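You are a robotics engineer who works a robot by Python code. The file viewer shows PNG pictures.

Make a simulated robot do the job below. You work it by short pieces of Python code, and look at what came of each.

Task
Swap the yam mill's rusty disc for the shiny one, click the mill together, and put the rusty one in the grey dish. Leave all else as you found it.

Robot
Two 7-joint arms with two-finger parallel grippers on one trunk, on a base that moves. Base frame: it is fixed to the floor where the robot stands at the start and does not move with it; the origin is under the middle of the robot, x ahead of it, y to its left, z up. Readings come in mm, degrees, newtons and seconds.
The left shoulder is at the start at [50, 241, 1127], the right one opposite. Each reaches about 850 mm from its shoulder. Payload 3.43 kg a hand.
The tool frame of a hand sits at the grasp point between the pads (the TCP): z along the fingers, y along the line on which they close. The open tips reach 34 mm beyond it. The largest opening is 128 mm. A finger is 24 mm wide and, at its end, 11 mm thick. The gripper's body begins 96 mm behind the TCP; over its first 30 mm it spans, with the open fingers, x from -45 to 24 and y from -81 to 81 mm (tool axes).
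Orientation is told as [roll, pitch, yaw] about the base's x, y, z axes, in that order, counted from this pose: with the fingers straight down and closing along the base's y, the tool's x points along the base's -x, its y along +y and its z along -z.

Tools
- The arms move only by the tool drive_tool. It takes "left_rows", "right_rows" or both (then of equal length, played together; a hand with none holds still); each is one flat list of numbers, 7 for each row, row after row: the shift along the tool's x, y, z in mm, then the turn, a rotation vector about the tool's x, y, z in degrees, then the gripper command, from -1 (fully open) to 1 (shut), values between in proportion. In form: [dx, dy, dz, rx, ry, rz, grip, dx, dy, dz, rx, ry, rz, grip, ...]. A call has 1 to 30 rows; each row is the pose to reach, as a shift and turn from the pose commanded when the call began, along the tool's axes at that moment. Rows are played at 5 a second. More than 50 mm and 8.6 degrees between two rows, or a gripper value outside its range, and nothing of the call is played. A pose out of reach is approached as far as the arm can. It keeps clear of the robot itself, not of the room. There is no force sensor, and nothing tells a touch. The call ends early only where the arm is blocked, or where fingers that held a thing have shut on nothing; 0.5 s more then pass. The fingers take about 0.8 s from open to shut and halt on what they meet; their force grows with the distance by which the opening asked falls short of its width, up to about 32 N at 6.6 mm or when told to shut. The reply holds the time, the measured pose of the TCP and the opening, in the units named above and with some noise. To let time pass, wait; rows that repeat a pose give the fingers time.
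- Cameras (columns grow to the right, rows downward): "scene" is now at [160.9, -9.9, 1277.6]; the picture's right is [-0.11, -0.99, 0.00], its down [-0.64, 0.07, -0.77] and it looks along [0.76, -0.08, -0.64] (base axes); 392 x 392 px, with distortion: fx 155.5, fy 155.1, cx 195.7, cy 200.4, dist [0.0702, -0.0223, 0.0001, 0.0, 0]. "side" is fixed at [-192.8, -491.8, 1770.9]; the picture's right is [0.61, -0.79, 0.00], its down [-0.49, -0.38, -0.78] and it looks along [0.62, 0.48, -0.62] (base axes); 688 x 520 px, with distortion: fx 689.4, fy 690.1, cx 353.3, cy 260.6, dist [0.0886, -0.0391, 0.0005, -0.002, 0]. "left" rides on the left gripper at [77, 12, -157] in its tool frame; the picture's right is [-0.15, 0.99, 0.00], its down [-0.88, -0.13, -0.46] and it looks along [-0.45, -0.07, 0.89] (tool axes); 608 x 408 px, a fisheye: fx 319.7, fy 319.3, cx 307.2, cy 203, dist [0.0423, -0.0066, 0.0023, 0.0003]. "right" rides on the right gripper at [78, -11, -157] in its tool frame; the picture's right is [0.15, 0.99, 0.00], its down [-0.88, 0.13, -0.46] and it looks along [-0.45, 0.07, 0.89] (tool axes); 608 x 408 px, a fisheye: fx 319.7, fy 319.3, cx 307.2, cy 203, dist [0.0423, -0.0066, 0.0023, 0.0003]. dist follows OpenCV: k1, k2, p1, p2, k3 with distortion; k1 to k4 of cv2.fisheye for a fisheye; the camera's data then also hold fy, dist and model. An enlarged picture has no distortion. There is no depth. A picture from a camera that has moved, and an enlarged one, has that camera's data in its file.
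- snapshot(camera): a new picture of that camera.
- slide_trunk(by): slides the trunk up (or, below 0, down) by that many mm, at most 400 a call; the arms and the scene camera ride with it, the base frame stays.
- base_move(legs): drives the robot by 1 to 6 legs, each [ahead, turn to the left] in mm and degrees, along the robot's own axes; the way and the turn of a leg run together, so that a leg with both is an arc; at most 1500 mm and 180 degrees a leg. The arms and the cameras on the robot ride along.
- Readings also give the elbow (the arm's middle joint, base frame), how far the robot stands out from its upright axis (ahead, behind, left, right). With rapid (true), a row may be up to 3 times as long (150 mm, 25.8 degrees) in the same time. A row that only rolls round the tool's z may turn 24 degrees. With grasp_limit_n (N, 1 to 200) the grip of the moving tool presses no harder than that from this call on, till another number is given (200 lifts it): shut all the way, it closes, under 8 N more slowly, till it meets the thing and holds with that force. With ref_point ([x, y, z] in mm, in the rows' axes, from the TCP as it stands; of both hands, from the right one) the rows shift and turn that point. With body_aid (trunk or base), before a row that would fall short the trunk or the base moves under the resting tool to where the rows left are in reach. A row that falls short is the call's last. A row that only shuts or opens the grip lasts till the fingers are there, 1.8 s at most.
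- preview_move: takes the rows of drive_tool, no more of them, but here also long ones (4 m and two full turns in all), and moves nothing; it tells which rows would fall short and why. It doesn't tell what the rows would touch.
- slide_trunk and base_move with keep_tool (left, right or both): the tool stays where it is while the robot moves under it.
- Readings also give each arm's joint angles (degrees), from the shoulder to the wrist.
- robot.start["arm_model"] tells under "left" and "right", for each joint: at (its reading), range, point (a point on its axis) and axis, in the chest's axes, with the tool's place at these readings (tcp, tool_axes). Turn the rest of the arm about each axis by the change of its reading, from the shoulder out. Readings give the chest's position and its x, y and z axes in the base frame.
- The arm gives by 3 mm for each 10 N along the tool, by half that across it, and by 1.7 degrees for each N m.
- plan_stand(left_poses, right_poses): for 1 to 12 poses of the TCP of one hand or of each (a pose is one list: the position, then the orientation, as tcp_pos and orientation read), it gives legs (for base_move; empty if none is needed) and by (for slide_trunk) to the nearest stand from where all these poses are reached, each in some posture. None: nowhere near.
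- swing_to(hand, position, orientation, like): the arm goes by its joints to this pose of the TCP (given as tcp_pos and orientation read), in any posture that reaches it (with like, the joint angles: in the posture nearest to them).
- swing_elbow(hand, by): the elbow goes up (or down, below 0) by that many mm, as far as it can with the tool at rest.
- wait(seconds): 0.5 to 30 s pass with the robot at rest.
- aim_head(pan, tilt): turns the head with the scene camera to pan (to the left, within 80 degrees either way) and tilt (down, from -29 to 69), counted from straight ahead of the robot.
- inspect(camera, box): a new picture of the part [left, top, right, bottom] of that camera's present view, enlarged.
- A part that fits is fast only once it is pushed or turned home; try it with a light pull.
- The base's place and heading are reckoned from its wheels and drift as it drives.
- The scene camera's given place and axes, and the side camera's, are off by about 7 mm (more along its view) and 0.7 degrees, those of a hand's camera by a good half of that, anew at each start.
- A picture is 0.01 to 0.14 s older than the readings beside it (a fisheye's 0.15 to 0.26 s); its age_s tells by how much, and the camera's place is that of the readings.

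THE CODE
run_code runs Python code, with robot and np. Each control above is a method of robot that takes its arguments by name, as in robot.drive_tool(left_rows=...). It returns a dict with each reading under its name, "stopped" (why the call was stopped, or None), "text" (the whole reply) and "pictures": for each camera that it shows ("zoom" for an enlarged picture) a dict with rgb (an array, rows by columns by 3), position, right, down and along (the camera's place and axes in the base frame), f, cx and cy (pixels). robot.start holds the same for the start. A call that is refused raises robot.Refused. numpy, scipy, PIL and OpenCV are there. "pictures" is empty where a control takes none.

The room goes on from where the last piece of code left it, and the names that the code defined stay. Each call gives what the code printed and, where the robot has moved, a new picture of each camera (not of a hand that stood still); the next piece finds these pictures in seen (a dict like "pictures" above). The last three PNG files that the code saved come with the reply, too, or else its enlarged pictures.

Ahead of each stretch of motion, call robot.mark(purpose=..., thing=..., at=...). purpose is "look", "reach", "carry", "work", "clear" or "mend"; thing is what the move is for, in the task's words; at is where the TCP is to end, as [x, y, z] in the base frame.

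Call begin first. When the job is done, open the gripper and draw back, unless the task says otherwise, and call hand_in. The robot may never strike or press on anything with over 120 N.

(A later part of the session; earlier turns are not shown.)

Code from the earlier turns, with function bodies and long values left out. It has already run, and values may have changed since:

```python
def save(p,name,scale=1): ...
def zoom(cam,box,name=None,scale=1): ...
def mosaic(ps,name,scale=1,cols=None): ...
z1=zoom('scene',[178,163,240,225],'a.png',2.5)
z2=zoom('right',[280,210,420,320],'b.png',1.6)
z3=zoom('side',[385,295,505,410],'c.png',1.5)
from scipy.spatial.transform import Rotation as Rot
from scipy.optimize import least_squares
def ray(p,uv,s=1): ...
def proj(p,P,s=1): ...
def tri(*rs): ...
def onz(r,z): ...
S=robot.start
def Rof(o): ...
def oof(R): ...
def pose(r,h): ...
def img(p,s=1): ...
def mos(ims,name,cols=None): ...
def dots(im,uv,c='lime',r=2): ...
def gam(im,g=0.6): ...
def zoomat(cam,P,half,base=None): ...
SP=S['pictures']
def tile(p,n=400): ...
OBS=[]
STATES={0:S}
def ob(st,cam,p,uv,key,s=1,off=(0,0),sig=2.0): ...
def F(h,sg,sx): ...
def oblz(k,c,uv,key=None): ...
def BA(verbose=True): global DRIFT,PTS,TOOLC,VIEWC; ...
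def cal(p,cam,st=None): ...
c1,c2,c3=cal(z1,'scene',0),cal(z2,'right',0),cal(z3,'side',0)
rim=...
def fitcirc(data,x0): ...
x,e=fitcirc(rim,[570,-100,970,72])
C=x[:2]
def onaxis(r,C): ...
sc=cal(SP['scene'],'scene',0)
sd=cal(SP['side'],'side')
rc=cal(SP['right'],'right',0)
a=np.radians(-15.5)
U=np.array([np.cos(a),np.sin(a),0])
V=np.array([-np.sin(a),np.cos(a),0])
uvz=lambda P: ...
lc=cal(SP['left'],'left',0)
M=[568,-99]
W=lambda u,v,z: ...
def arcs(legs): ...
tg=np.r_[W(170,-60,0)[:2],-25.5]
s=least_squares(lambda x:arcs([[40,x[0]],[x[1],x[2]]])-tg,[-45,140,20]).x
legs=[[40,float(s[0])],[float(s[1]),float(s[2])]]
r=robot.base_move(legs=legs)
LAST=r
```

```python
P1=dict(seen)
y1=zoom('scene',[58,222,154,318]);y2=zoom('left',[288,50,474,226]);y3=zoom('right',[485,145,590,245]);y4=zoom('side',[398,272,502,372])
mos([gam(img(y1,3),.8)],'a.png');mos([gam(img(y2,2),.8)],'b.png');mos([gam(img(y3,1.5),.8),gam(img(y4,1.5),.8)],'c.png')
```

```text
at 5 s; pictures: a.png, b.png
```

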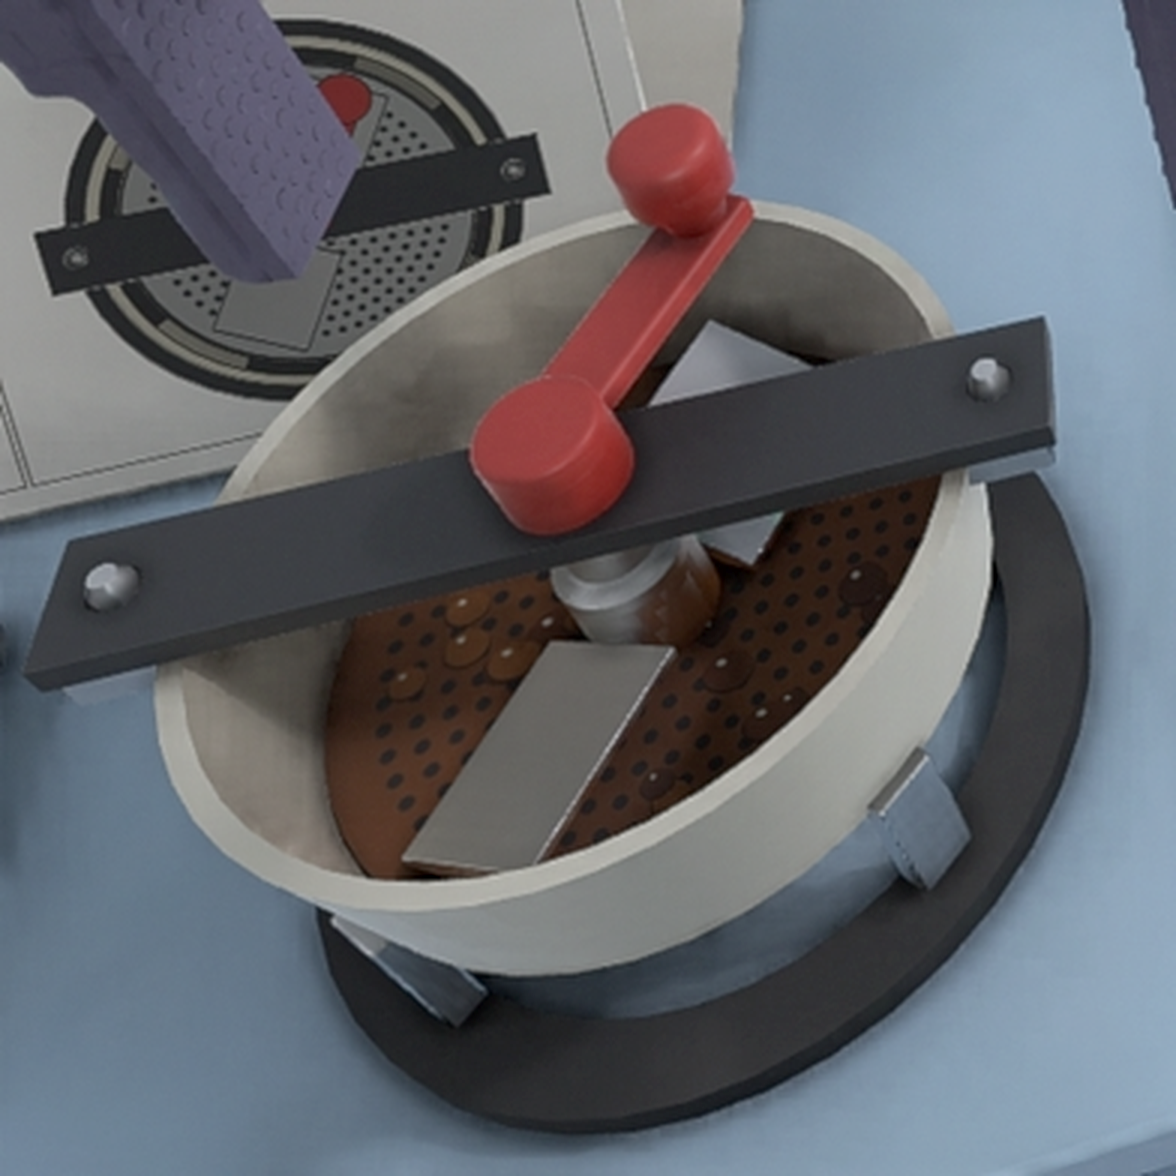

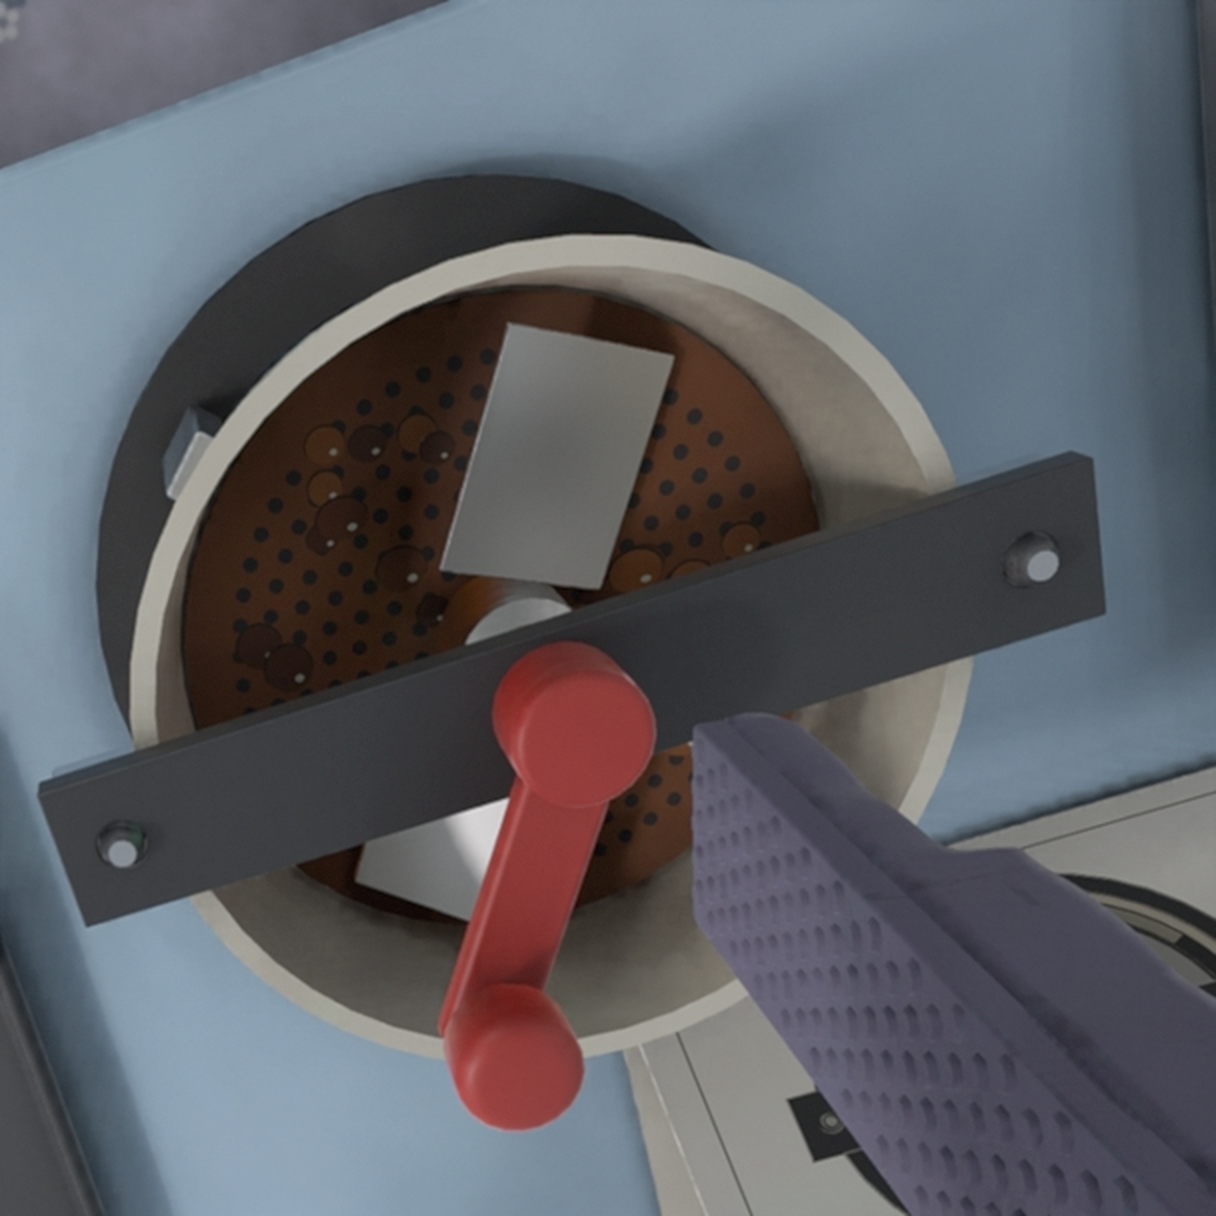

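View /workdir/runs/start0/c.png

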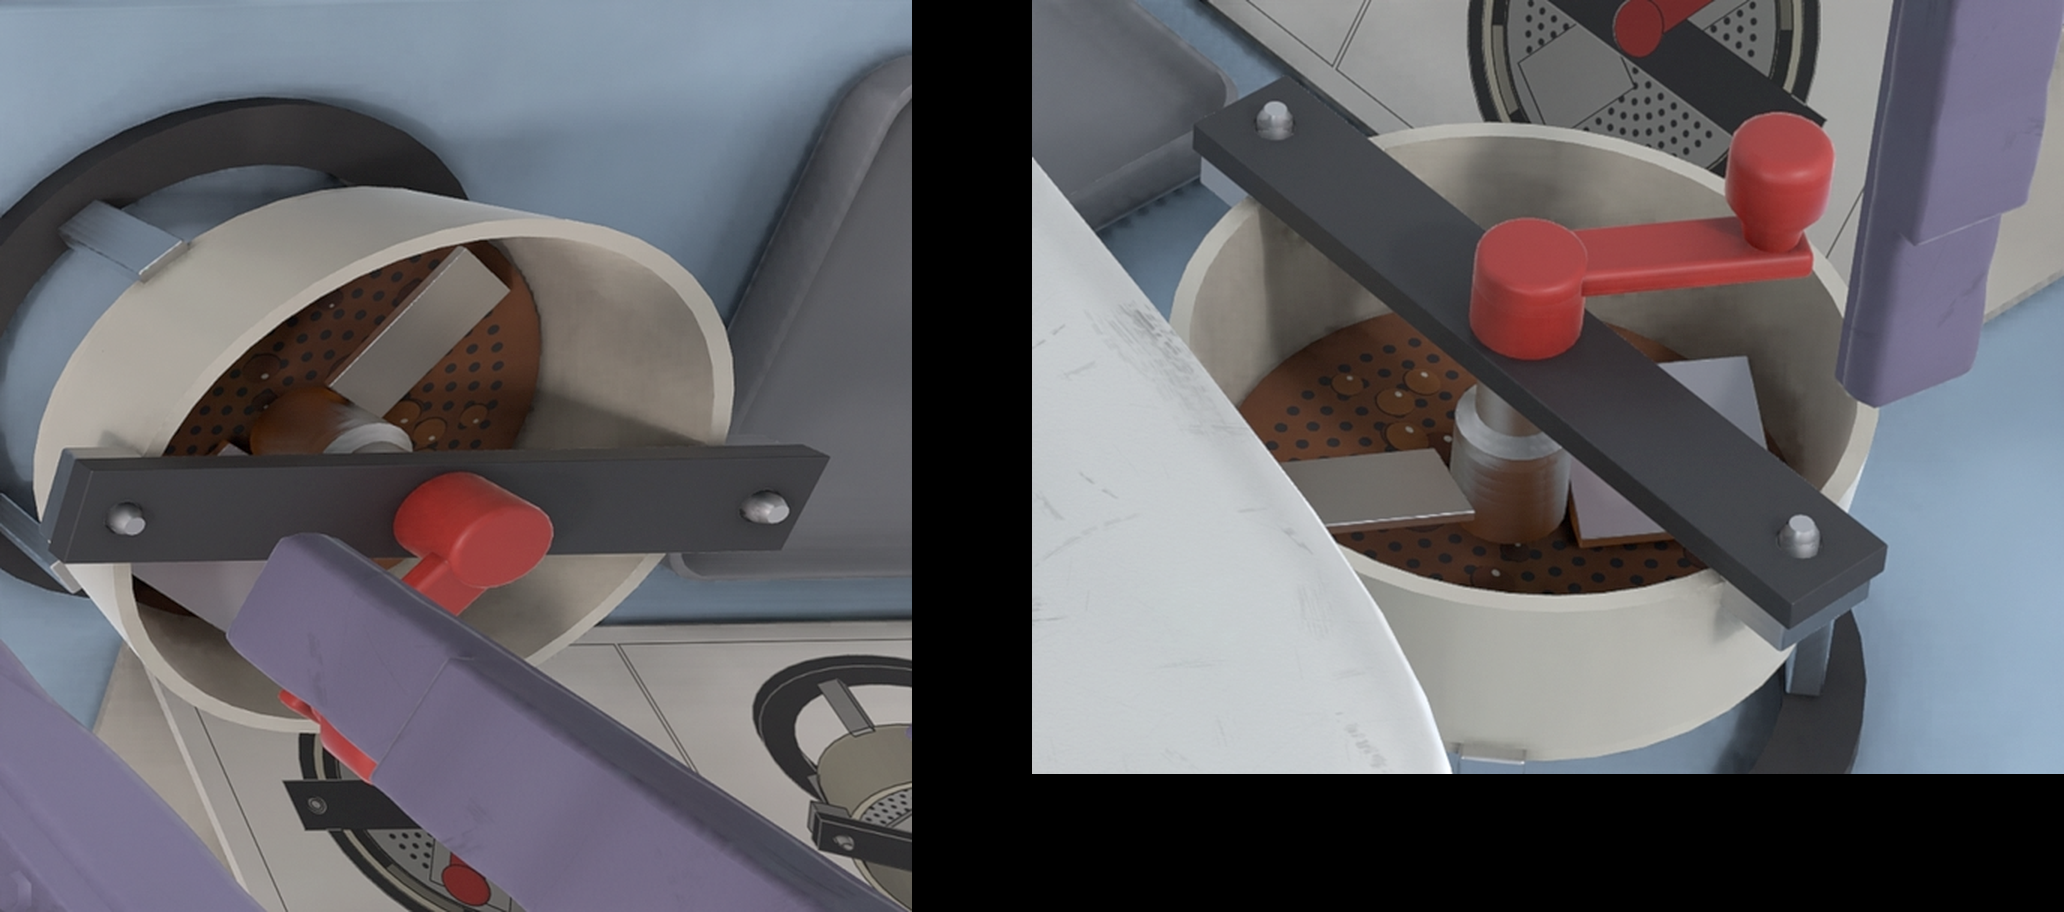

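```python
DZ={c:zoomat(c,PTS['pin']-[0,0,15],h,cal(P1[c],c)) for c,h in(('scene',26),('left',50),('right',48),('side',50))}
mos([tile(DZ[c],600) for c in DZ],'d.png',2)
FZ1={}
for cam,h,sg in (('side','left',1),('side','left',-1),('side','right',1),('side','right',-1)):
    t,R=pose(LAST,h);pts=np.array([[x,sg*64,34] for x in(-12,12)])@R.T+t
    FZ1[h,sg]=(zoomat(cam,pts.mean(0),35,P1[cam]),pts)
mos([dots(gam(img(p,1)),proj(cal(p,'side'),pts,1)) for k,(p,pts) in FZ1.items()],'e.png',2)
```

```text
at 5 s; pictures: d.png, e.png
```

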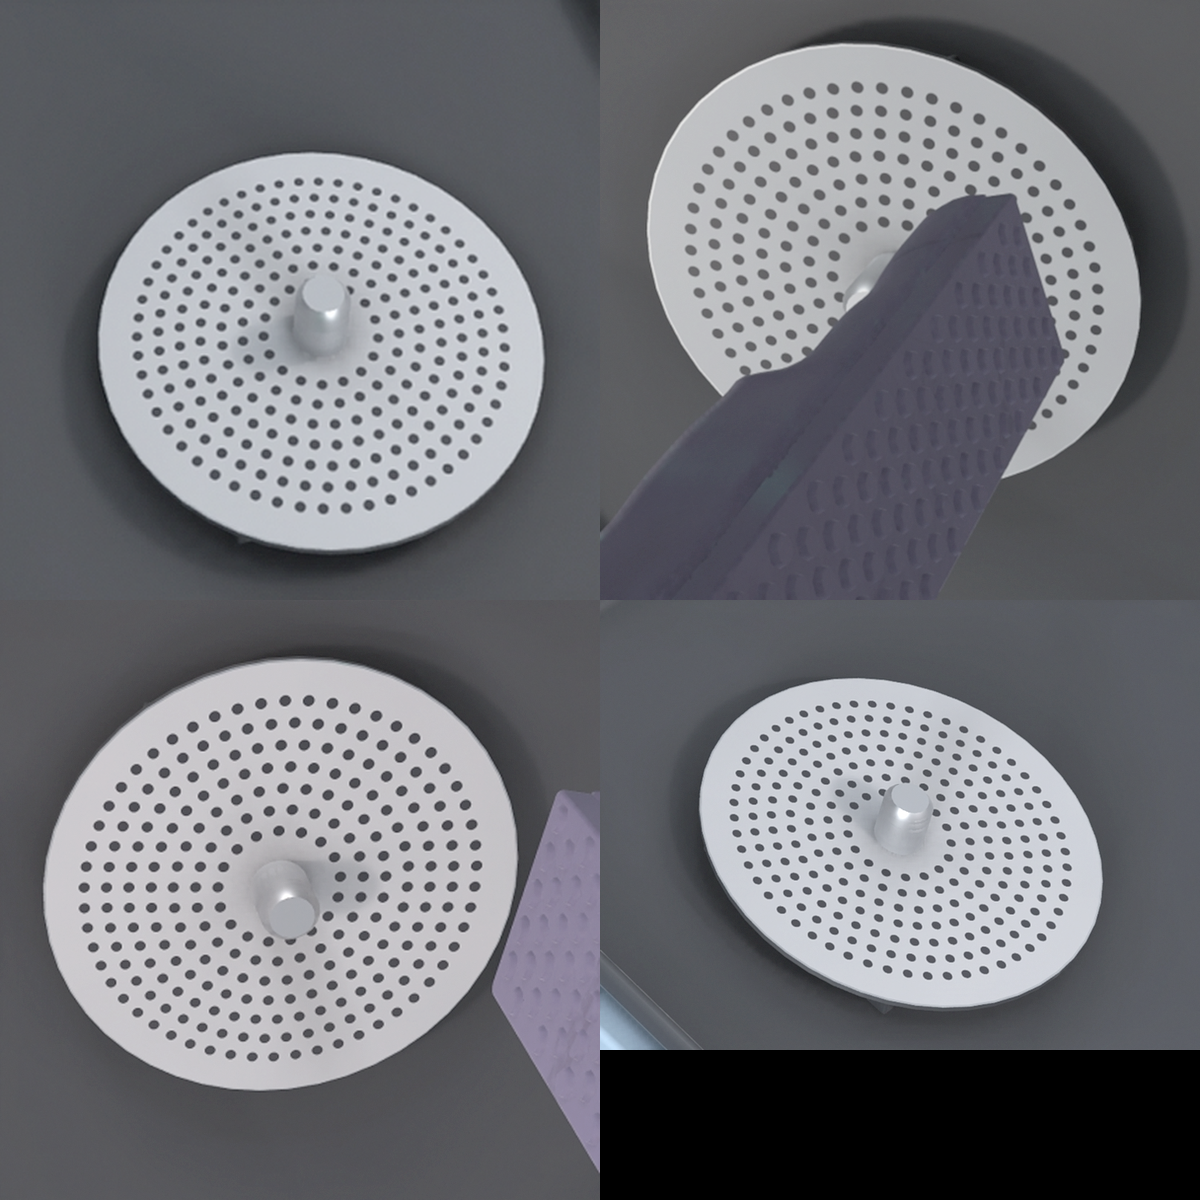

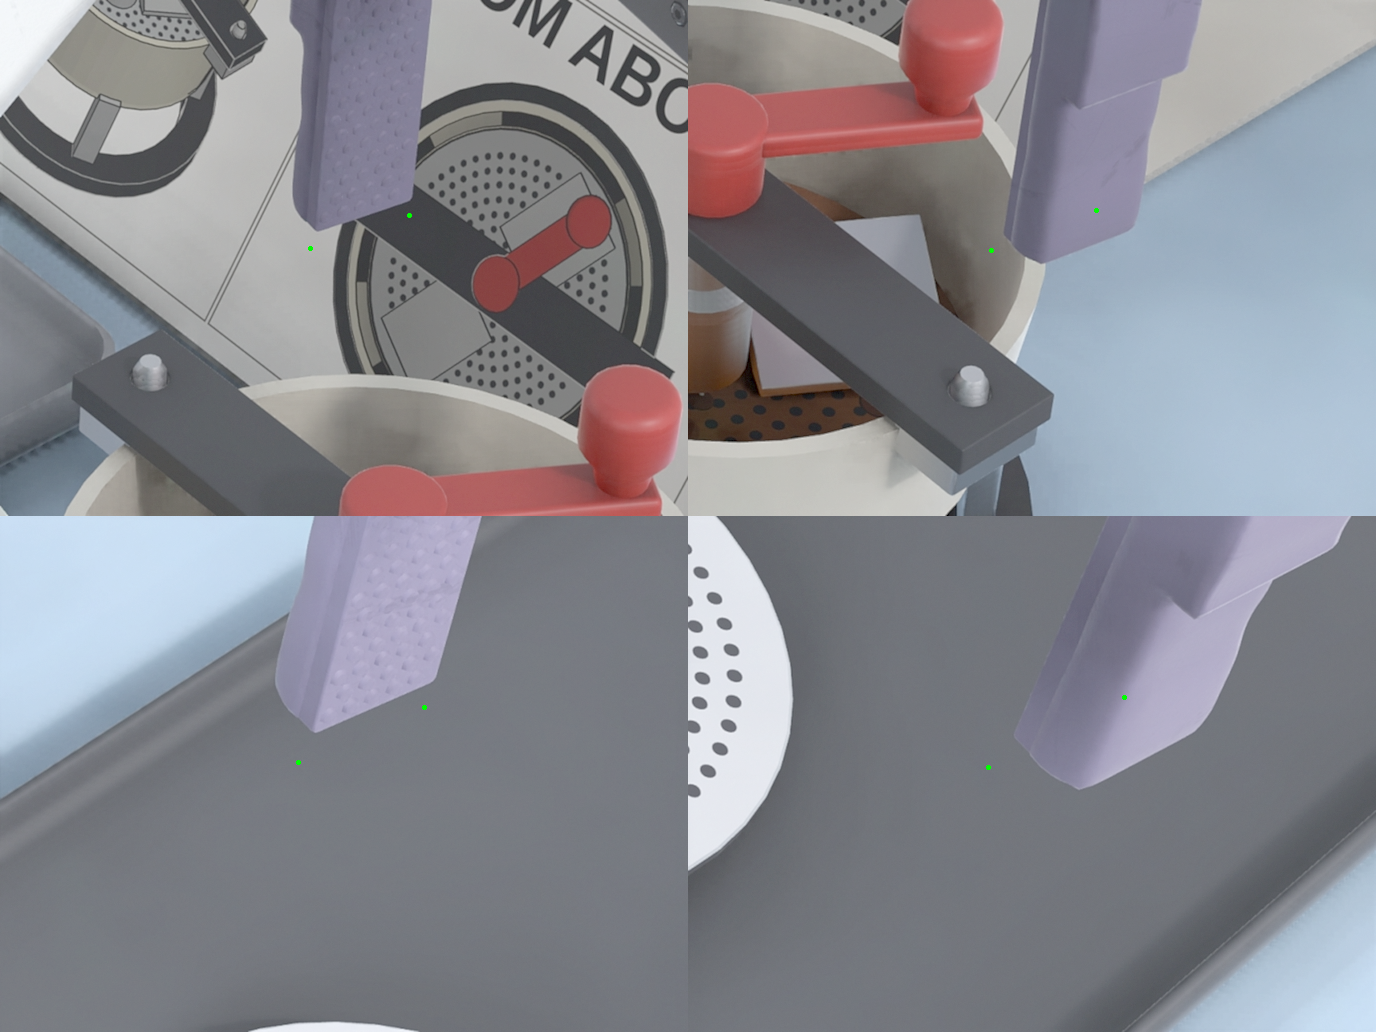

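```python
def obs(st,cam,p,s,d,off=(0,0),sig=2.0):
    for k,uv in d.items(): ob(st,cam,p,uv,k,s,off,sig=sig*(2 if k in('hub','knob') else 1))
obs(1,'scene',y1,3,dict(pinL=(99,579),pinR=(985,367),FL=(23,672),BL=(70,540),FR=(1052,426),BR=(1046,316),hub=(539,427),knob=(662,138),bl1=(671,647),bl2=(553,642),bl3=(403,860),legR0=(879,817),legR1=(930,760),legR2=(929,891),legR3=(972,839)))
ob(1,'scene',y1,(298,279),F('left',1,1),3,sig=3);ob(1,'scene',y1,(363,160),F('left',1,-1),3,sig=3)
obs(1,'left',y2,2,dict(pinL=(1042,565),pinR=(122,852),FL=(1093,459),BL=(1106,612),FR=(38,794),BR=(87,927),hub=(583,737),knob=(524,1078),bl1=(441,569),bl2=(602,589),bl3=(674,355),bl4=(509,323)))
ob(1,'left',y2,(694,727),F('left',1,1),2);ob(1,'left',y2,(694,918),F('left',1,-1),2)
obs(1,'right',y3,1.5,dict(pinL=(778,510),pinR=(134,523),FL=(829,456),BL=(781,549),FR=(95,470),BR=(64,561),hub=(503,544),bl1=(332,386),bl2=(385,417),bl3=(510,290),bl4=(464,249),legR0=(182,250),legR1=(139,273),legR2=(97,201),legR3=(60,229)))
obs(1,'side',y4,1.5,dict(pinL=(1275,107),pinR=(1801,523),FL=(1194,126),BL=(1286,76),FR=(1791,609),BR=(1887,544),hub=(1531,253),knob=(1782,140),bl1=(1474,512),bl2=(1436,449)),off=(1032,0))
obs(0,'scene',z1,2.5,dict(BL=(53,331),FL=(24,400),FR=(915,499),BR=(913,420),pinL=(89,347),pinR=(862,428),hub=(473,328)))
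for c,uv in(('scene',(322,295)),('right',(292,317)),('side',(310,197))): ob(1,c,DZ[c],uv,'pin',600/DZ[c]['rgb'].shape[1],sig=1.2)
ob(1,'left',DZ['left'],(413,194),F('left',-1,1),600/608);ob(1,'left',DZ['left'],(464,365),F('left',-1,-1),600/608)
ob(1,'right',DZ['right'],(560,190),F('right',1,1),600/608);ob(1,'right',DZ['right'],(492,391),F('right',1,-1),600/608)
for (h,sg),off,near,far in[(('left',1),(0,0),(318,231),(412,199)),(('left',-1),(688,0),(1005,234),None),(('right',1),(0,516),(315,733),(435,680)),(('right',-1),(688,516),(1014,737),None)]:
    ob(1,'side',FZ1[h,sg][0],near,F(h,sg,1),1,off)
    if far: ob(1,'side',FZ1[h,sg][0],far,F(h,sg,-1),1,off)
DRS=np.array([10,10,1.])
BA()
for k,v in PTS.items(): print(k,v)
print(VIEWC,TOOLC)
print('mid pins',(PTS['pinL']+PTS['pinR'])/2,'mid bar',np.mean([PTS[k] for k in('FL','FR','BL','BR')],0))
ang=lambda d:np.degrees(np.arctan2(d[1],d[0]))
print(ang(PTS['pinL']-PTS['pinR']),ang(PTS['FL']-PTS['FR']),ang(PTS['BL']-PTS['BR']),ang(PTS['knob']-PTS['hub']),ang(PTS['bl2']-PTS['bl3']))
print([np.linalg.norm(PTS[a]-PTS[b]) for a,b in(('FL','BL'),('FR','BR'),('FL','FR'),('pinL','pinR'))])
```

```text
cost 69.88626718744227 333
scene [  4.49   2.07 -14.34  -0.15   0.35  -0.57]
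side [ 1.76  3.29 -0.35 -0.05 -0.2   0.38]
left [-1.95 -1.35 -3.13  0.04 -0.02 -0.01]
right [-1.06 -0.57 11.44 -0.21 -0.5  -0.4 ]
f [-0.31  0.79 -0.15] drift [-4.01  2.23 -0.44]
[(1, 'scene', 'legR0', np.float64(0.83), np.float64(2.2)), (1, 'right', 'pinR', np.float64(1.03), np.float64(2.2)), (1, 'right', 'bl2', np.float64(1.38), np.float64(2.7)), (1, 'right', 'legR0', np.float64(1.65), np.float64(3.3)), (1, 'left', ('F', 'left', -1, -1), np.float64(0.54), np.float64(2.1))]
BL [599.74 -16.67 980.54]
BR [ 548.37 -196.3   980.31]
FL [573.73  -9.29 980.49]
FR [ 521.97 -188.65  979.86]
bl1 [ 537.95 -106.98  945.37]
bl2 [563.61 -82.31 929.55]
bl3 [532.4  -50.32 929.44]
bl4 [506.82 -75.21 944.82]
hub [ 559.84 -102.9  1001.71]
knob [ 595.62 -140.08 1028.01]
legL0 [523.43 -42.88 919.49]
legL1 [532.67 -35.65 921.47]
legL2 [523.47 -42.74 878.16]
legL3 [532.52 -35.49 880.44]
legR0 [ 496.01 -131.66  920.7 ]
legR1 [ 500.2  -144.16  922.91]
legR2 [ 494.21 -132.83  882.19]
legR3 [ 499.55 -144.15  883.08]
pin [ 500.15 -363.28  905.51]
pinL [582.88 -24.17 986.29]
pinR [ 538.15 -181.27  986.07]
sh2FL [590.04 391.93 622.23]
sh2FR [ 338.33 -496.77  619.54]
sh4FR [ 339.77 -498.2    65.27]
topFR [ 332.69 -501.67  868.08]
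{(0, 'left'): array([-0.33, -0.66,  1.04, -0.04,  0.02, -0.04]), (0, 'right'): array([ 0.71,  0.15,  0.64, -0.03, -0.01, -0.01]), (0, 'scene'): array([ 0.07,  0.18, -0.01,  0.03,  0.  ,  0.03]), (1, 'left'): array([ 0.44,  0.37, -1.  ,  0.03, -0.04,  0.04]), (1, 'right'): array([-0.68,  0.08, -0.85,  0.01, -0.  ,  0.01]), (1, 'scene'): array([-0.27, -0.15,  0.03, -0.03,  0.02, -0.02])} {(0, 'left'): array([-0.18,  0.16, -0.35, -0.02,  0.01, -0.  ]), (0, 'right'): array([-0.22,  0.17,  0.49,  0.01, -0.01, -0.01]), (1, 'left'): array([ 0.3 , -0.08,  0.26, -0.01,  0.  ,  0.  ]), (1, 'right'): array([ 0.18, -0.23, -0.23,  0.02, -0.01, -0.02])}
mid pins [ 560.51 -102.72  986.18] mid bar [ 560.95 -102.73  980.3 ]
74.10835389032341 73.90342060821493 74.04057462716814 -46.096433626292644 -45.69872049715628
[np.float64(27.029517862182935), np.float64(27.480137630044446), np.float64(186.68448553186502), np.float64(163.340089191369)]
at 5 s; pictures: none, as the robot has not moved
```

```python
from scipy.interpolate import BSpline
AM=S['arm_model']
def FK(h,q):
    m=AM[h];R=np.eye(3);t=np.zeros(3)
    for a,q0,p,ax in zip(q,m['at'],m['point'],m['axis']):
        ax=np.array(ax)/np.linalg.norm(ax);Rj=Rot.from_rotvec(ax*np.radians(a-q0)).as_matrix();p=np.array(p)
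        t=t+R@(p-Rj@p);R=R@Rj
    return R@np.array(m['tcp'])+t,R@np.array(m['tool_axes']).T
def FKw(r,h):
    p,R=FK(h,r[h+'_joint angles']);A=np.array(r['chest axes']).T
    return np.array(r['chest position'])+A@p,A@R
CMD={'left':(np.array([507.3,-160.0,1132.4]),Rof([0,0,-26.1])),'right':(np.array([332.8,-418.5,1213.9]),Rof([0,0,-26.1]))}
GR={'left':-1.,'right':-1.}
gw=lambda w:1-w/64
LOG=[]
def path(h,pts,ori=None,grip=None,speed=170,n=None,rot_end=0.85,rot_start=0.0,grip_span=(0,0.7)):
    p0,Ra=CMD[h];cp=np.array([p0]+[np.array(p,float) for p in pts]);k=min(2,len(cp)-1)
    kn=np.r_[[0]*k,np.linspace(0,1,len(cp)-k+1),[1]*k];c=BSpline(kn,cp,k)(np.linspace(0,1,600))
    s=np.r_[0,np.cumsum(np.linalg.norm(np.diff(c,axis=0),axis=1))];L=s[-1]
    Rb=Ra if ori is None else Rof(ori);rv=Rot.from_matrix(Ra.T@Rb).as_rotvec();A=np.degrees(np.linalg.norm(rv))
    if n is None: n=int(np.ceil(max(2,L/speed*5*1.25,L*1.5/48,A*1.5/8.2/(rot_end-rot_start))))
    sm=lambda t:(lambda x:x*x*(3-2*x))(np.clip(t,0,1))
    out=[];g1=GR[h] if grip is None else grip
    for i in range(1,n+1):
        t=i/n;d=sm(t)*L
        P=np.array([np.interp(d,s,c[:,j]) for j in range(3)]) if L>1e-6 else p0.copy()
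        out.append((P,Ra@Rot.from_rotvec(rv*sm((t-rot_start)/(rot_end-rot_start))).as_matrix(),GR[h]+(g1-GR[h])*sm((t-grip_span[0])/(grip_span[1]-grip_span[0]))))
    return out
def rows(h,pl):
    p0,Ra=CMD[h];o=[]
    for P,R,g in pl: o+=list(Ra.T@(P-p0))+list(np.degrees(Rot.from_matrix(Ra.T@R).as_rotvec()))+[float(np.clip(g,-1,1))]
    return [float(v) for v in o]
def go(preview=True,**kw):
    global LAST
    hs={h:kw.pop(h) for h in('left','right') if h in kw}
    a={h+'_rows':rows(h,pl) for h,pl in hs.items()}
    if preview:
        t=robot.preview_move(**a)['text']
        if 'every row is in reach' not in t: print('PREVIEW',t);raise RuntimeError('not in reach')
    r=robot.drive_tool(**a,**kw);LAST=r
    for h,pl in hs.items():
        CMD[h]=(pl[-1][0].copy(),pl[-1][1].copy());GR[h]=pl[-1][2]
        print(h,'cmd',CMD[h][0],oof(CMD[h][1]),'err',np.array(r[h+'_tcp_pos'])-CMD[h][0],r[h+'_orientation'],'w',r[h+'_width'],'q',r[h+'_joint angles'],'elbow uvz',uvz(np.array(r[h+'_elbow'])).round())
    print('t',r['clock'],'stopped',r['stopped'],'chest',r['chest position'])
    LOG.append((dict(CMD),r))
    if r['stopped']: print(r['text']);raise RuntimeError('stopped')
    return r
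def hold(h,g=None,n=1): return [(CMD[h][0].copy(),CMD[h][1].copy(),GR[h] if g is None else g)]*n
for h in CMD: print(FKw(LAST,h)[0],oof(FKw(LAST,h)[1]))
MC=np.array([560.4,-102.8]);at=lambda z,d=(0,0):np.r_[MC+np.array(d)[:2],z]
LW=W(555,275,1090)
L=path('left',[W(530,60,1132),LW],[0,0,25],gw(52),n=12);L=L+[L[-1]]*4
Rr=path('right',[at(1150),at(1052)],[0,0,-46],gw(50),n=16)
print([int(np.linalg.norm(a[0][:2]-b[0][:2])) for a,b in zip(L,Rr)])
robot.mark(purpose='reach',thing='yam mill crank',at=[560.4,-102.8,1018])
r=go(left=L,right=Rr);STATES[2]=r
```

```text
[ 506.72 -161.6  1133.46] [ -0.01  -0.01 -26.13]
[ 333.51 -419.62 1215.09] [  0.09  -0.02 -26.08]
[312, 314, 316, 318, 320, 320, 318, 314, 306, 294, 278, 257, 238, 227, 224, 224]
PREVIEW right hand would fall short: row 13, 14, 15, 16 (row 13: the arm would meet the robot's body; short by 19.0 mm and 0.0 degrees; no clear posture reaches the last pose from here; with body_aid the robot looks for a place from which the rows are in reach)
Traceback (most recent call last):
  File "code15", line 57, in <module>
    r=go(left=L,right=Rr);STATES[2]=r
  File "code15", line 40, in go
    if 'every row is in reach' not in t: print('PREVIEW',t);raise RuntimeError('not in reach')
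                                                            ^^^^^^^^^^^^^^^^^^^^^^^^^^^^^^^^^^
RuntimeError: not in reach
at 5 s; pictures: scene, side
```

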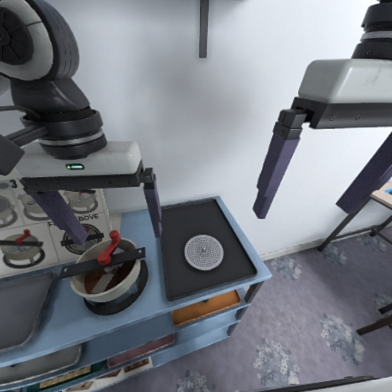

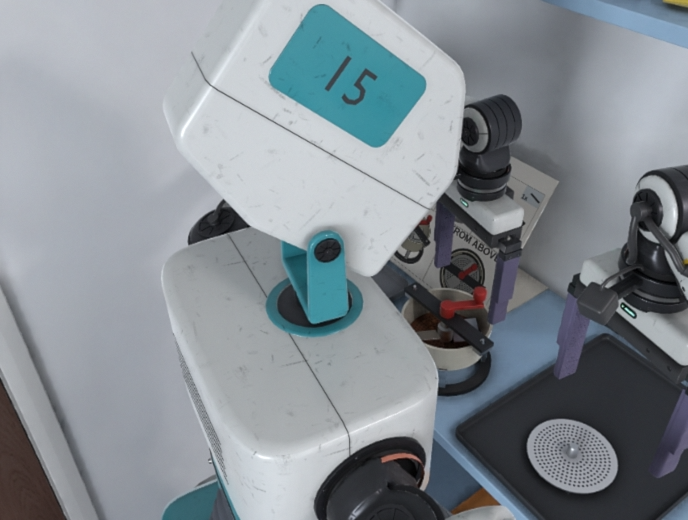

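```python
def pv(**hs): return robot.preview_move(**{h+'_rows':rows(h,pl) for h,pl in hs.items()})['text']
for lw,yw in [((555,275,1090),-26),((555,310,1090),25),((590,340,1090),25),((590,340,1090),0),((590,420,1090),0)]:
    L=path('left',[W(530,60,1132),W(*lw)],[0,0,yw],gw(52),n=15);L=L+[L[-1]]*1
    print(lw,yw,pv(left=L,right=Rr))
print(pv(right=Rr))
```

```text
(555, 275, 1090) -26 right hand would fall short: row 13, 14, 15, 16 (row 13: the arm would meet the robot's body; short by 19.0 mm and 0.0 degrees; no clear posture reaches the last pose from here; with body_aid the robot looks for a place from which the rows are in reach)
(555, 310, 1090) 25 right hand would fall short: row 13, 14, 15, 16 (row 13: the arm would meet the robot's body; short by 19.0 mm and 0.0 degrees; no clear posture reaches the last pose from here; with body_aid the robot looks for a place from which the rows are in reach)
(590, 340, 1090) 25 right hand would fall short: row 13, 14, 15, 16 (row 13: the arm would meet the robot's body; short by 19.0 mm and 0.0 degrees; no clear posture reaches the last pose from here; with body_aid the robot looks for a place from which the rows are in reach)
(590, 340, 1090) 0 right hand would fall short: row 13, 14, 15, 16 (row 13: the arm would meet the robot's body; short by 19.0 mm and 0.0 degrees; no clear posture reaches the last pose from here; with body_aid the robot looks for a place from which the rows are in reach)
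(590, 420, 1090) 0 right hand would fall short: row 13, 14, 15, 16 (row 13: the arm would meet the robot's body; short by 19.0 mm and 0.0 degrees; no clear posture reaches the last pose from here; with body_aid the robot looks for a place from which the rows are in reach)
right hand would fall short: row 9, 10, 11, 12, 13, 14, 15, 16 (row 9: the arm would meet the other arm; short by 40.0 mm and 2.0 degrees; no clear posture reaches the last pose from here; with body_aid the robot looks for a place from which the rows are in reach)
at 5 s; pictures: scene, side
```

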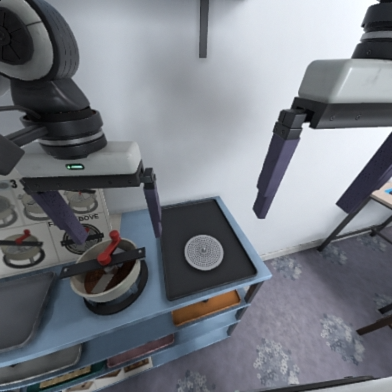

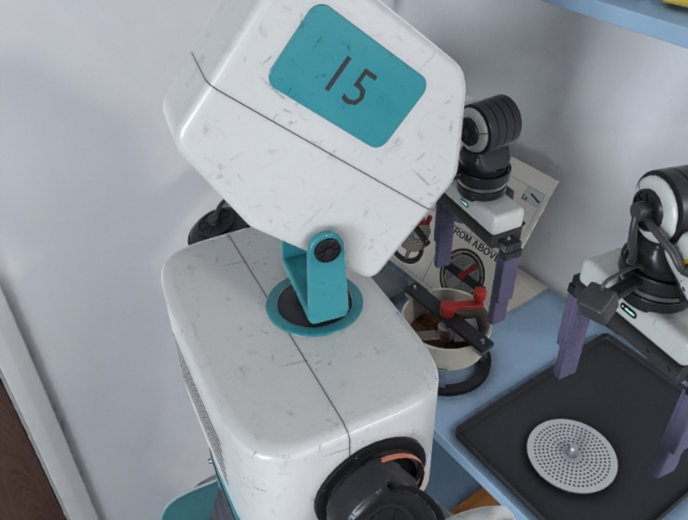

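```python
s1=cal(P1['scene'],'scene',1);l1=cal(P1['left'],'left',1);r1=cal(P1['right'],'right',1);sd=cal(P1['side'],'side')
B=np.array([140.3,-102.8,0])
def emu(P,t): return B+Rot.from_euler('z',-t,degrees=True).apply(np.array(P,float)-B)
L=path('left',[W(530,60,1132),W(555,290,1090)],[0,0,10],gw(52),n=16)
for t in (2,3,4,5,6,8):
    Rr=path('right',[emu(at(1130),t),emu(at(1010),t)],[0,0,-46-t],gw(50),n=16)
    print(t,pv(left=L,right=Rr)[:140])
Rr=path('right',[W(400,-480,1150)],n=24)
for t in (6,8,10):
  for P,yw in (((579,-216,920),74),((672,-165,905),29),((690,-195,905),74),((730,-25,930),74),((567,300,905),74),((567.5,50.7,955),74)):
    L=path('left',[emu(W(P[0],P[1],1100),t),emu(W(*P),t)],[0,0,yw-t],gw(52),n=24)
    print(t,P,pv(left=L,right=Rr)[:150])
```

```text
2 right hand would fall short: row 15, 16 (row 15: the arm would meet the robot's body; short by 15.0 mm and 0.0 degrees; no clear posture rea
3 every row is in reach
4 every row is in reach
5 every row is in reach
6 every row is in reach
8 every row is in reach
6 (579, -216, 920) every row is in reach
6 (672, -165, 905) every row is in reach
6 (690, -195, 905) every row is in reach
6 (730, -25, 930) every row is in reach
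6 (567, 300, 905) every row is in reach
6 (567.5, 50.7, 955) every row is in reach
8 (579, -216, 920) every row is in reach
8 (672, -165, 905) every row is in reach
8 (690, -195, 905) left hand would fall short: row 19, 20, 21, 22, 23, 24 (row 19: the arm would meet the robot's body; short by 18.0 mm and 2.0 degrees; no clear postur
8 (730, -25, 930) every row is in reach
8 (567, 300, 905) every row is in reach
8 (567.5, 50.7, 955) every row is in reach
10 (579, -216, 920) every row is in reach
10 (672, -165, 905) every row is in reach
10 (690, -195, 905) left hand would fall short: row 17, 18, 19, 20, 21, 22, 23, 24 (row 17: the arm would meet the robot's body; short by 11.0 mm and 2.0 degrees; no clea
10 (730, -25, 930) every row is in reach
10 (567, 300, 905) every row is in reach
10 (567.5, 50.7, 955) every row is in reach
at 5 s; pictures: scene, side
```

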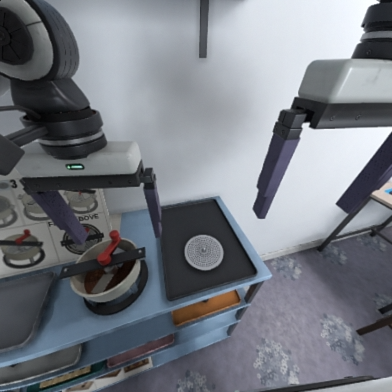

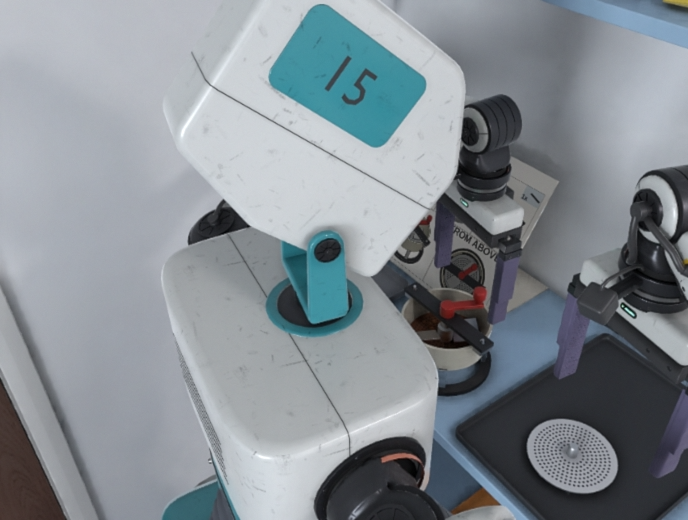

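```python
r=robot.base_move(legs=[[0,4.5]]);print(r['text']);STATES[2]=r;LAST=r
for h in CMD: print(FKw(LAST,h)[0],oof(FKw(LAST,h)[1]))
def snap(c): return robot.snapshot(camera=c)['pictures'][c]
def zat(c,P,mm):
    b=cal(snap(c),c);P=np.array(P,float);uv=proj(b,P)[0]
    d=P-b['position'];d/=np.linalg.norm(d);e=np.cross(d,b['down']);e/=np.linalg.norm(e)
    half=np.linalg.norm(proj(b,P+e*mm)[0]-uv)
    return zoomat(c,P,half,b)
Y={c:zat(c,at(980),100) for c in('scene','left','right')}
kk=['pinL','pinR','FL','BL','FR','BR','hub','bl1','bl2','bl3','bl4']
for c,n,s in(('scene','a.png',3),('left','b.png',2)):
    dots(gam(img(Y[c],s),.8),proj(cal(Y[c],c),[PTS[k] for k in kk],s)).save(n)
```

```text
clock: 6.4
left_tcp_pos: [510.2, -132.0, 1134.2]
left_orientation: [0.0, 0.0, -21.6]
left_width: 128.0
left_joint angles: [107.1, 32.5, -75.9, 111.6, 112.8, -105.5, 84.0]
left_elbow: [569.9, 148.9, 1279.3]
right_tcp_pos: [358.8, -404.2, 1214.6]
right_orientation: [0.1, 0.1, -21.7]
right_width: 128.0
right_joint angles: [119.3, 47.5, -72.3, 113.3, -52.9, 115.3, -102.3]
right_elbow: [197.4, -612.1, 1309.7]
trunk travel left (down, up): [-368.0, 33.0]
robot x, y, heading: [140.9, -99.3, -21.3]
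stands out: [402.0, 280.0, 454.0, 524.0]
chest position: [139.7, -102.2, 1196.8]
chest axes: [[0.9297, -0.3684, 0.0], [0.3684, 0.9297, 0.0004], [-0.0001, -0.0004, 1.0]]
head pan, tilt: [-6.2, 39.8]
[ 510.64 -133.24 1133.22] [ -0.01   0.04 -21.68]
[ 358.05 -403.99 1214.85] [  0.1    0.02 -21.63]
at 6 s; pictures: scene, right, left, side, a.png, b.png
```

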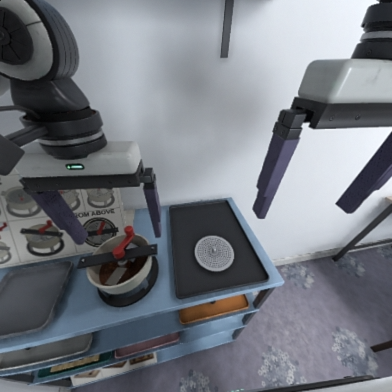

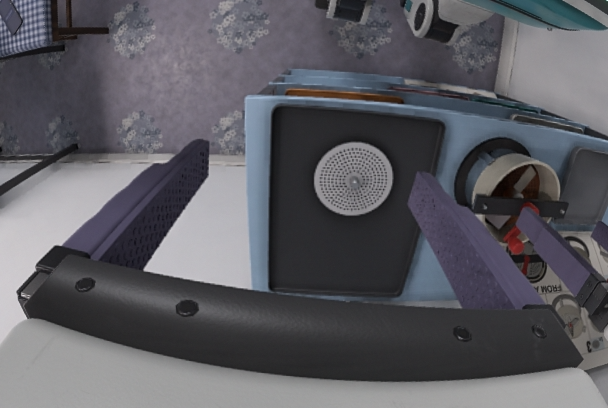

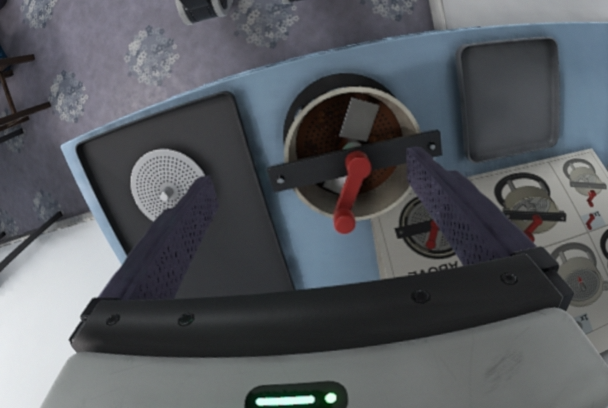

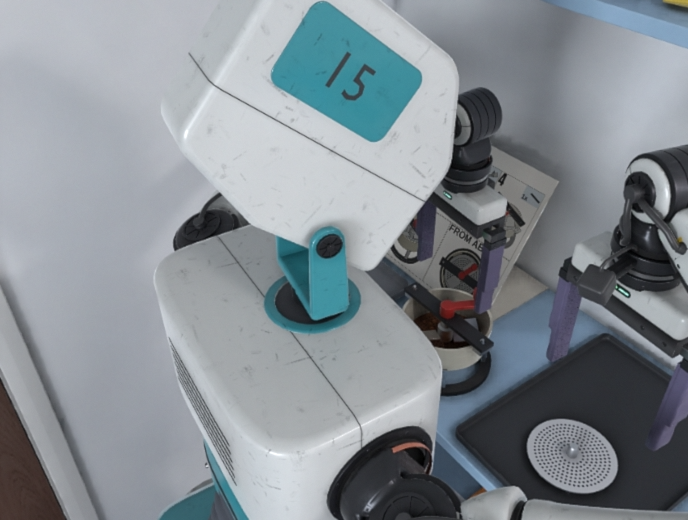

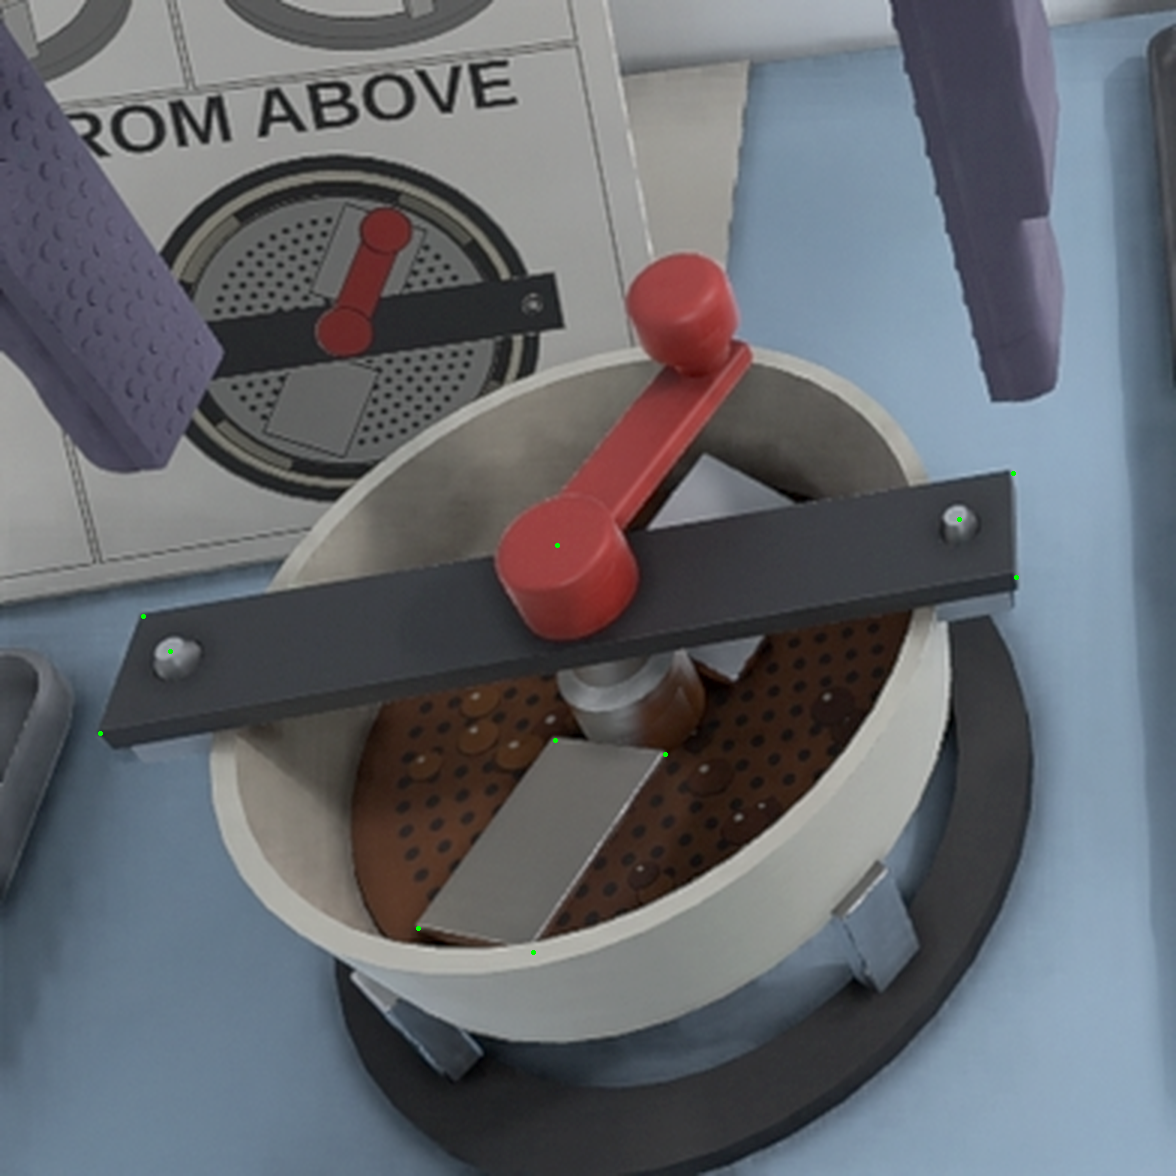

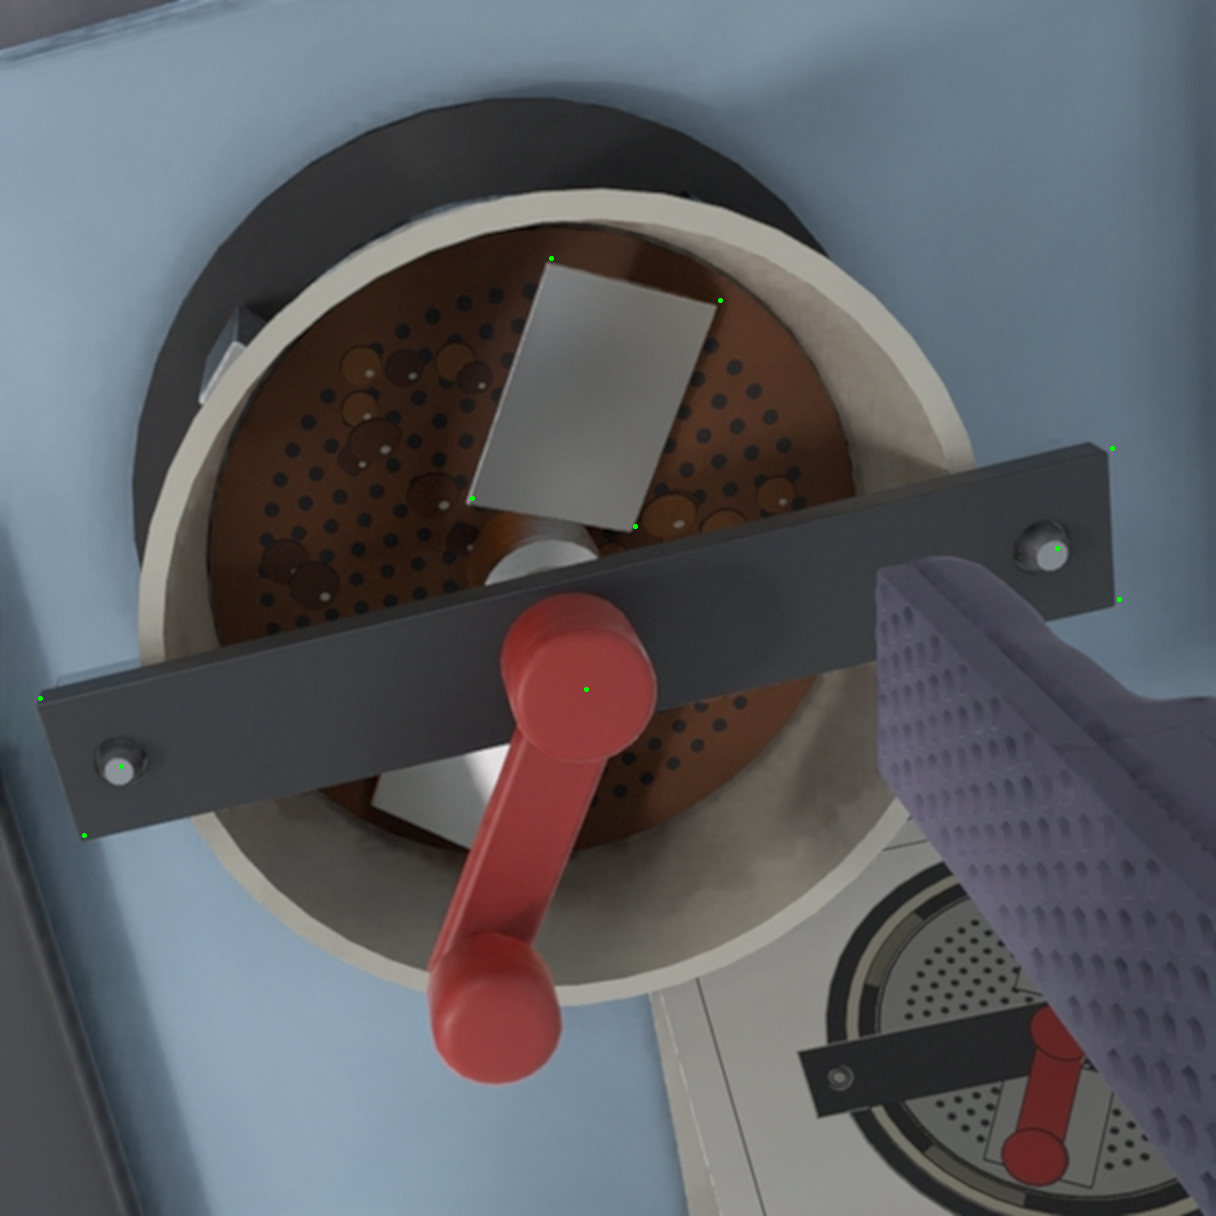

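```python
P2=dict(seen)
obs(2,'scene',Y['scene'],3,dict(pinL=(168,648),pinR=(958,514),FL=(100,733),BL=(141,615),FR=(1016,574),BR=(1012,470),bl1=(665,752),bl2=(555,738),bl3=(418,927)))
obs(2,'left',Y['left'],2,dict(pinL=(1052,555),pinR=(119,772),FL=(1109,453),BL=(1115,605),FR=(38,703),BR=(82,841),bl1=(467,503),bl2=(631,532),bl3=(717,305),bl4=(547,263)))
l2=cal(P2['left'],'left');s2=cal(P2['scene'],'scene');r2=cal(P2['right'],'right')
print('dish',[uvz(onz(ray(l2,uv),884)) for uv in[(460,42),(558,37),(560,150),(467,163)]])
print('tray',[uvz(onz(ray(r2,uv),882)) for uv in[(270,103),(447,118),(404,298),(268,293)]])
CMD={'left':(np.array([510.6,-132.3,1133.1]),Rof([0,0,-21.63])),'right':(np.array([358.3,-404.0,1214.6]),Rof([0,0,-21.63]))}
LW=W(560,275,1090)
L=path('left',[W(535,70,1133),LW],[0,0,25],gw(52),n=12);L=L+[L[-1]]*4
Rr=path('right',[at(1140),at(1052)],[0,0,-46],gw(50),n=16)
robot.mark(purpose='reach',thing='yam mill crank',at=[560.4,-102.8,1018])
r=go(left=L,right=Rr);STATES[3]=r
```

```text
dish [array([473.69, 224.14, 884.  ]), array([480.12, 392.08, 884.  ]), array([658.77, 394.21, 884.  ]), array([644.83, 216.72, 884.  ])]
tray [array([ 459.74, -352.95,  882.  ]), array([463.51, -75.41, 882.  ]), array([841.66, -76.42, 882.  ]), array([ 835.85, -361.59,  882.  ])]
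left cmd [ 613.12  115.34 1090.  ] [ 0.  0. 25.] err [1.78 0.96 0.6 ] [0.1, 0.1, 25.1] w 52.9 q [109.1, 77.7, -86.1, 114.6, 103.6, -108.8, 86.0] elbow uvz [ 349.  462. 1227.]
right cmd [ 560.4 -102.8 1052. ] [  0.   0. -46.] err [-1.   2.  -0.2] [-0.2, -0.1, -46.0] w 49.2 q [112.7, -15.9, -99.5, 67.4, -63.8, 84.8, -75.5] elbow uvz [ 468. -229. 1306.]
t 10.1 stopped None chest [139.8, -101.7, 1197.0]
at 10 s; pictures: scene, right, left, side
```

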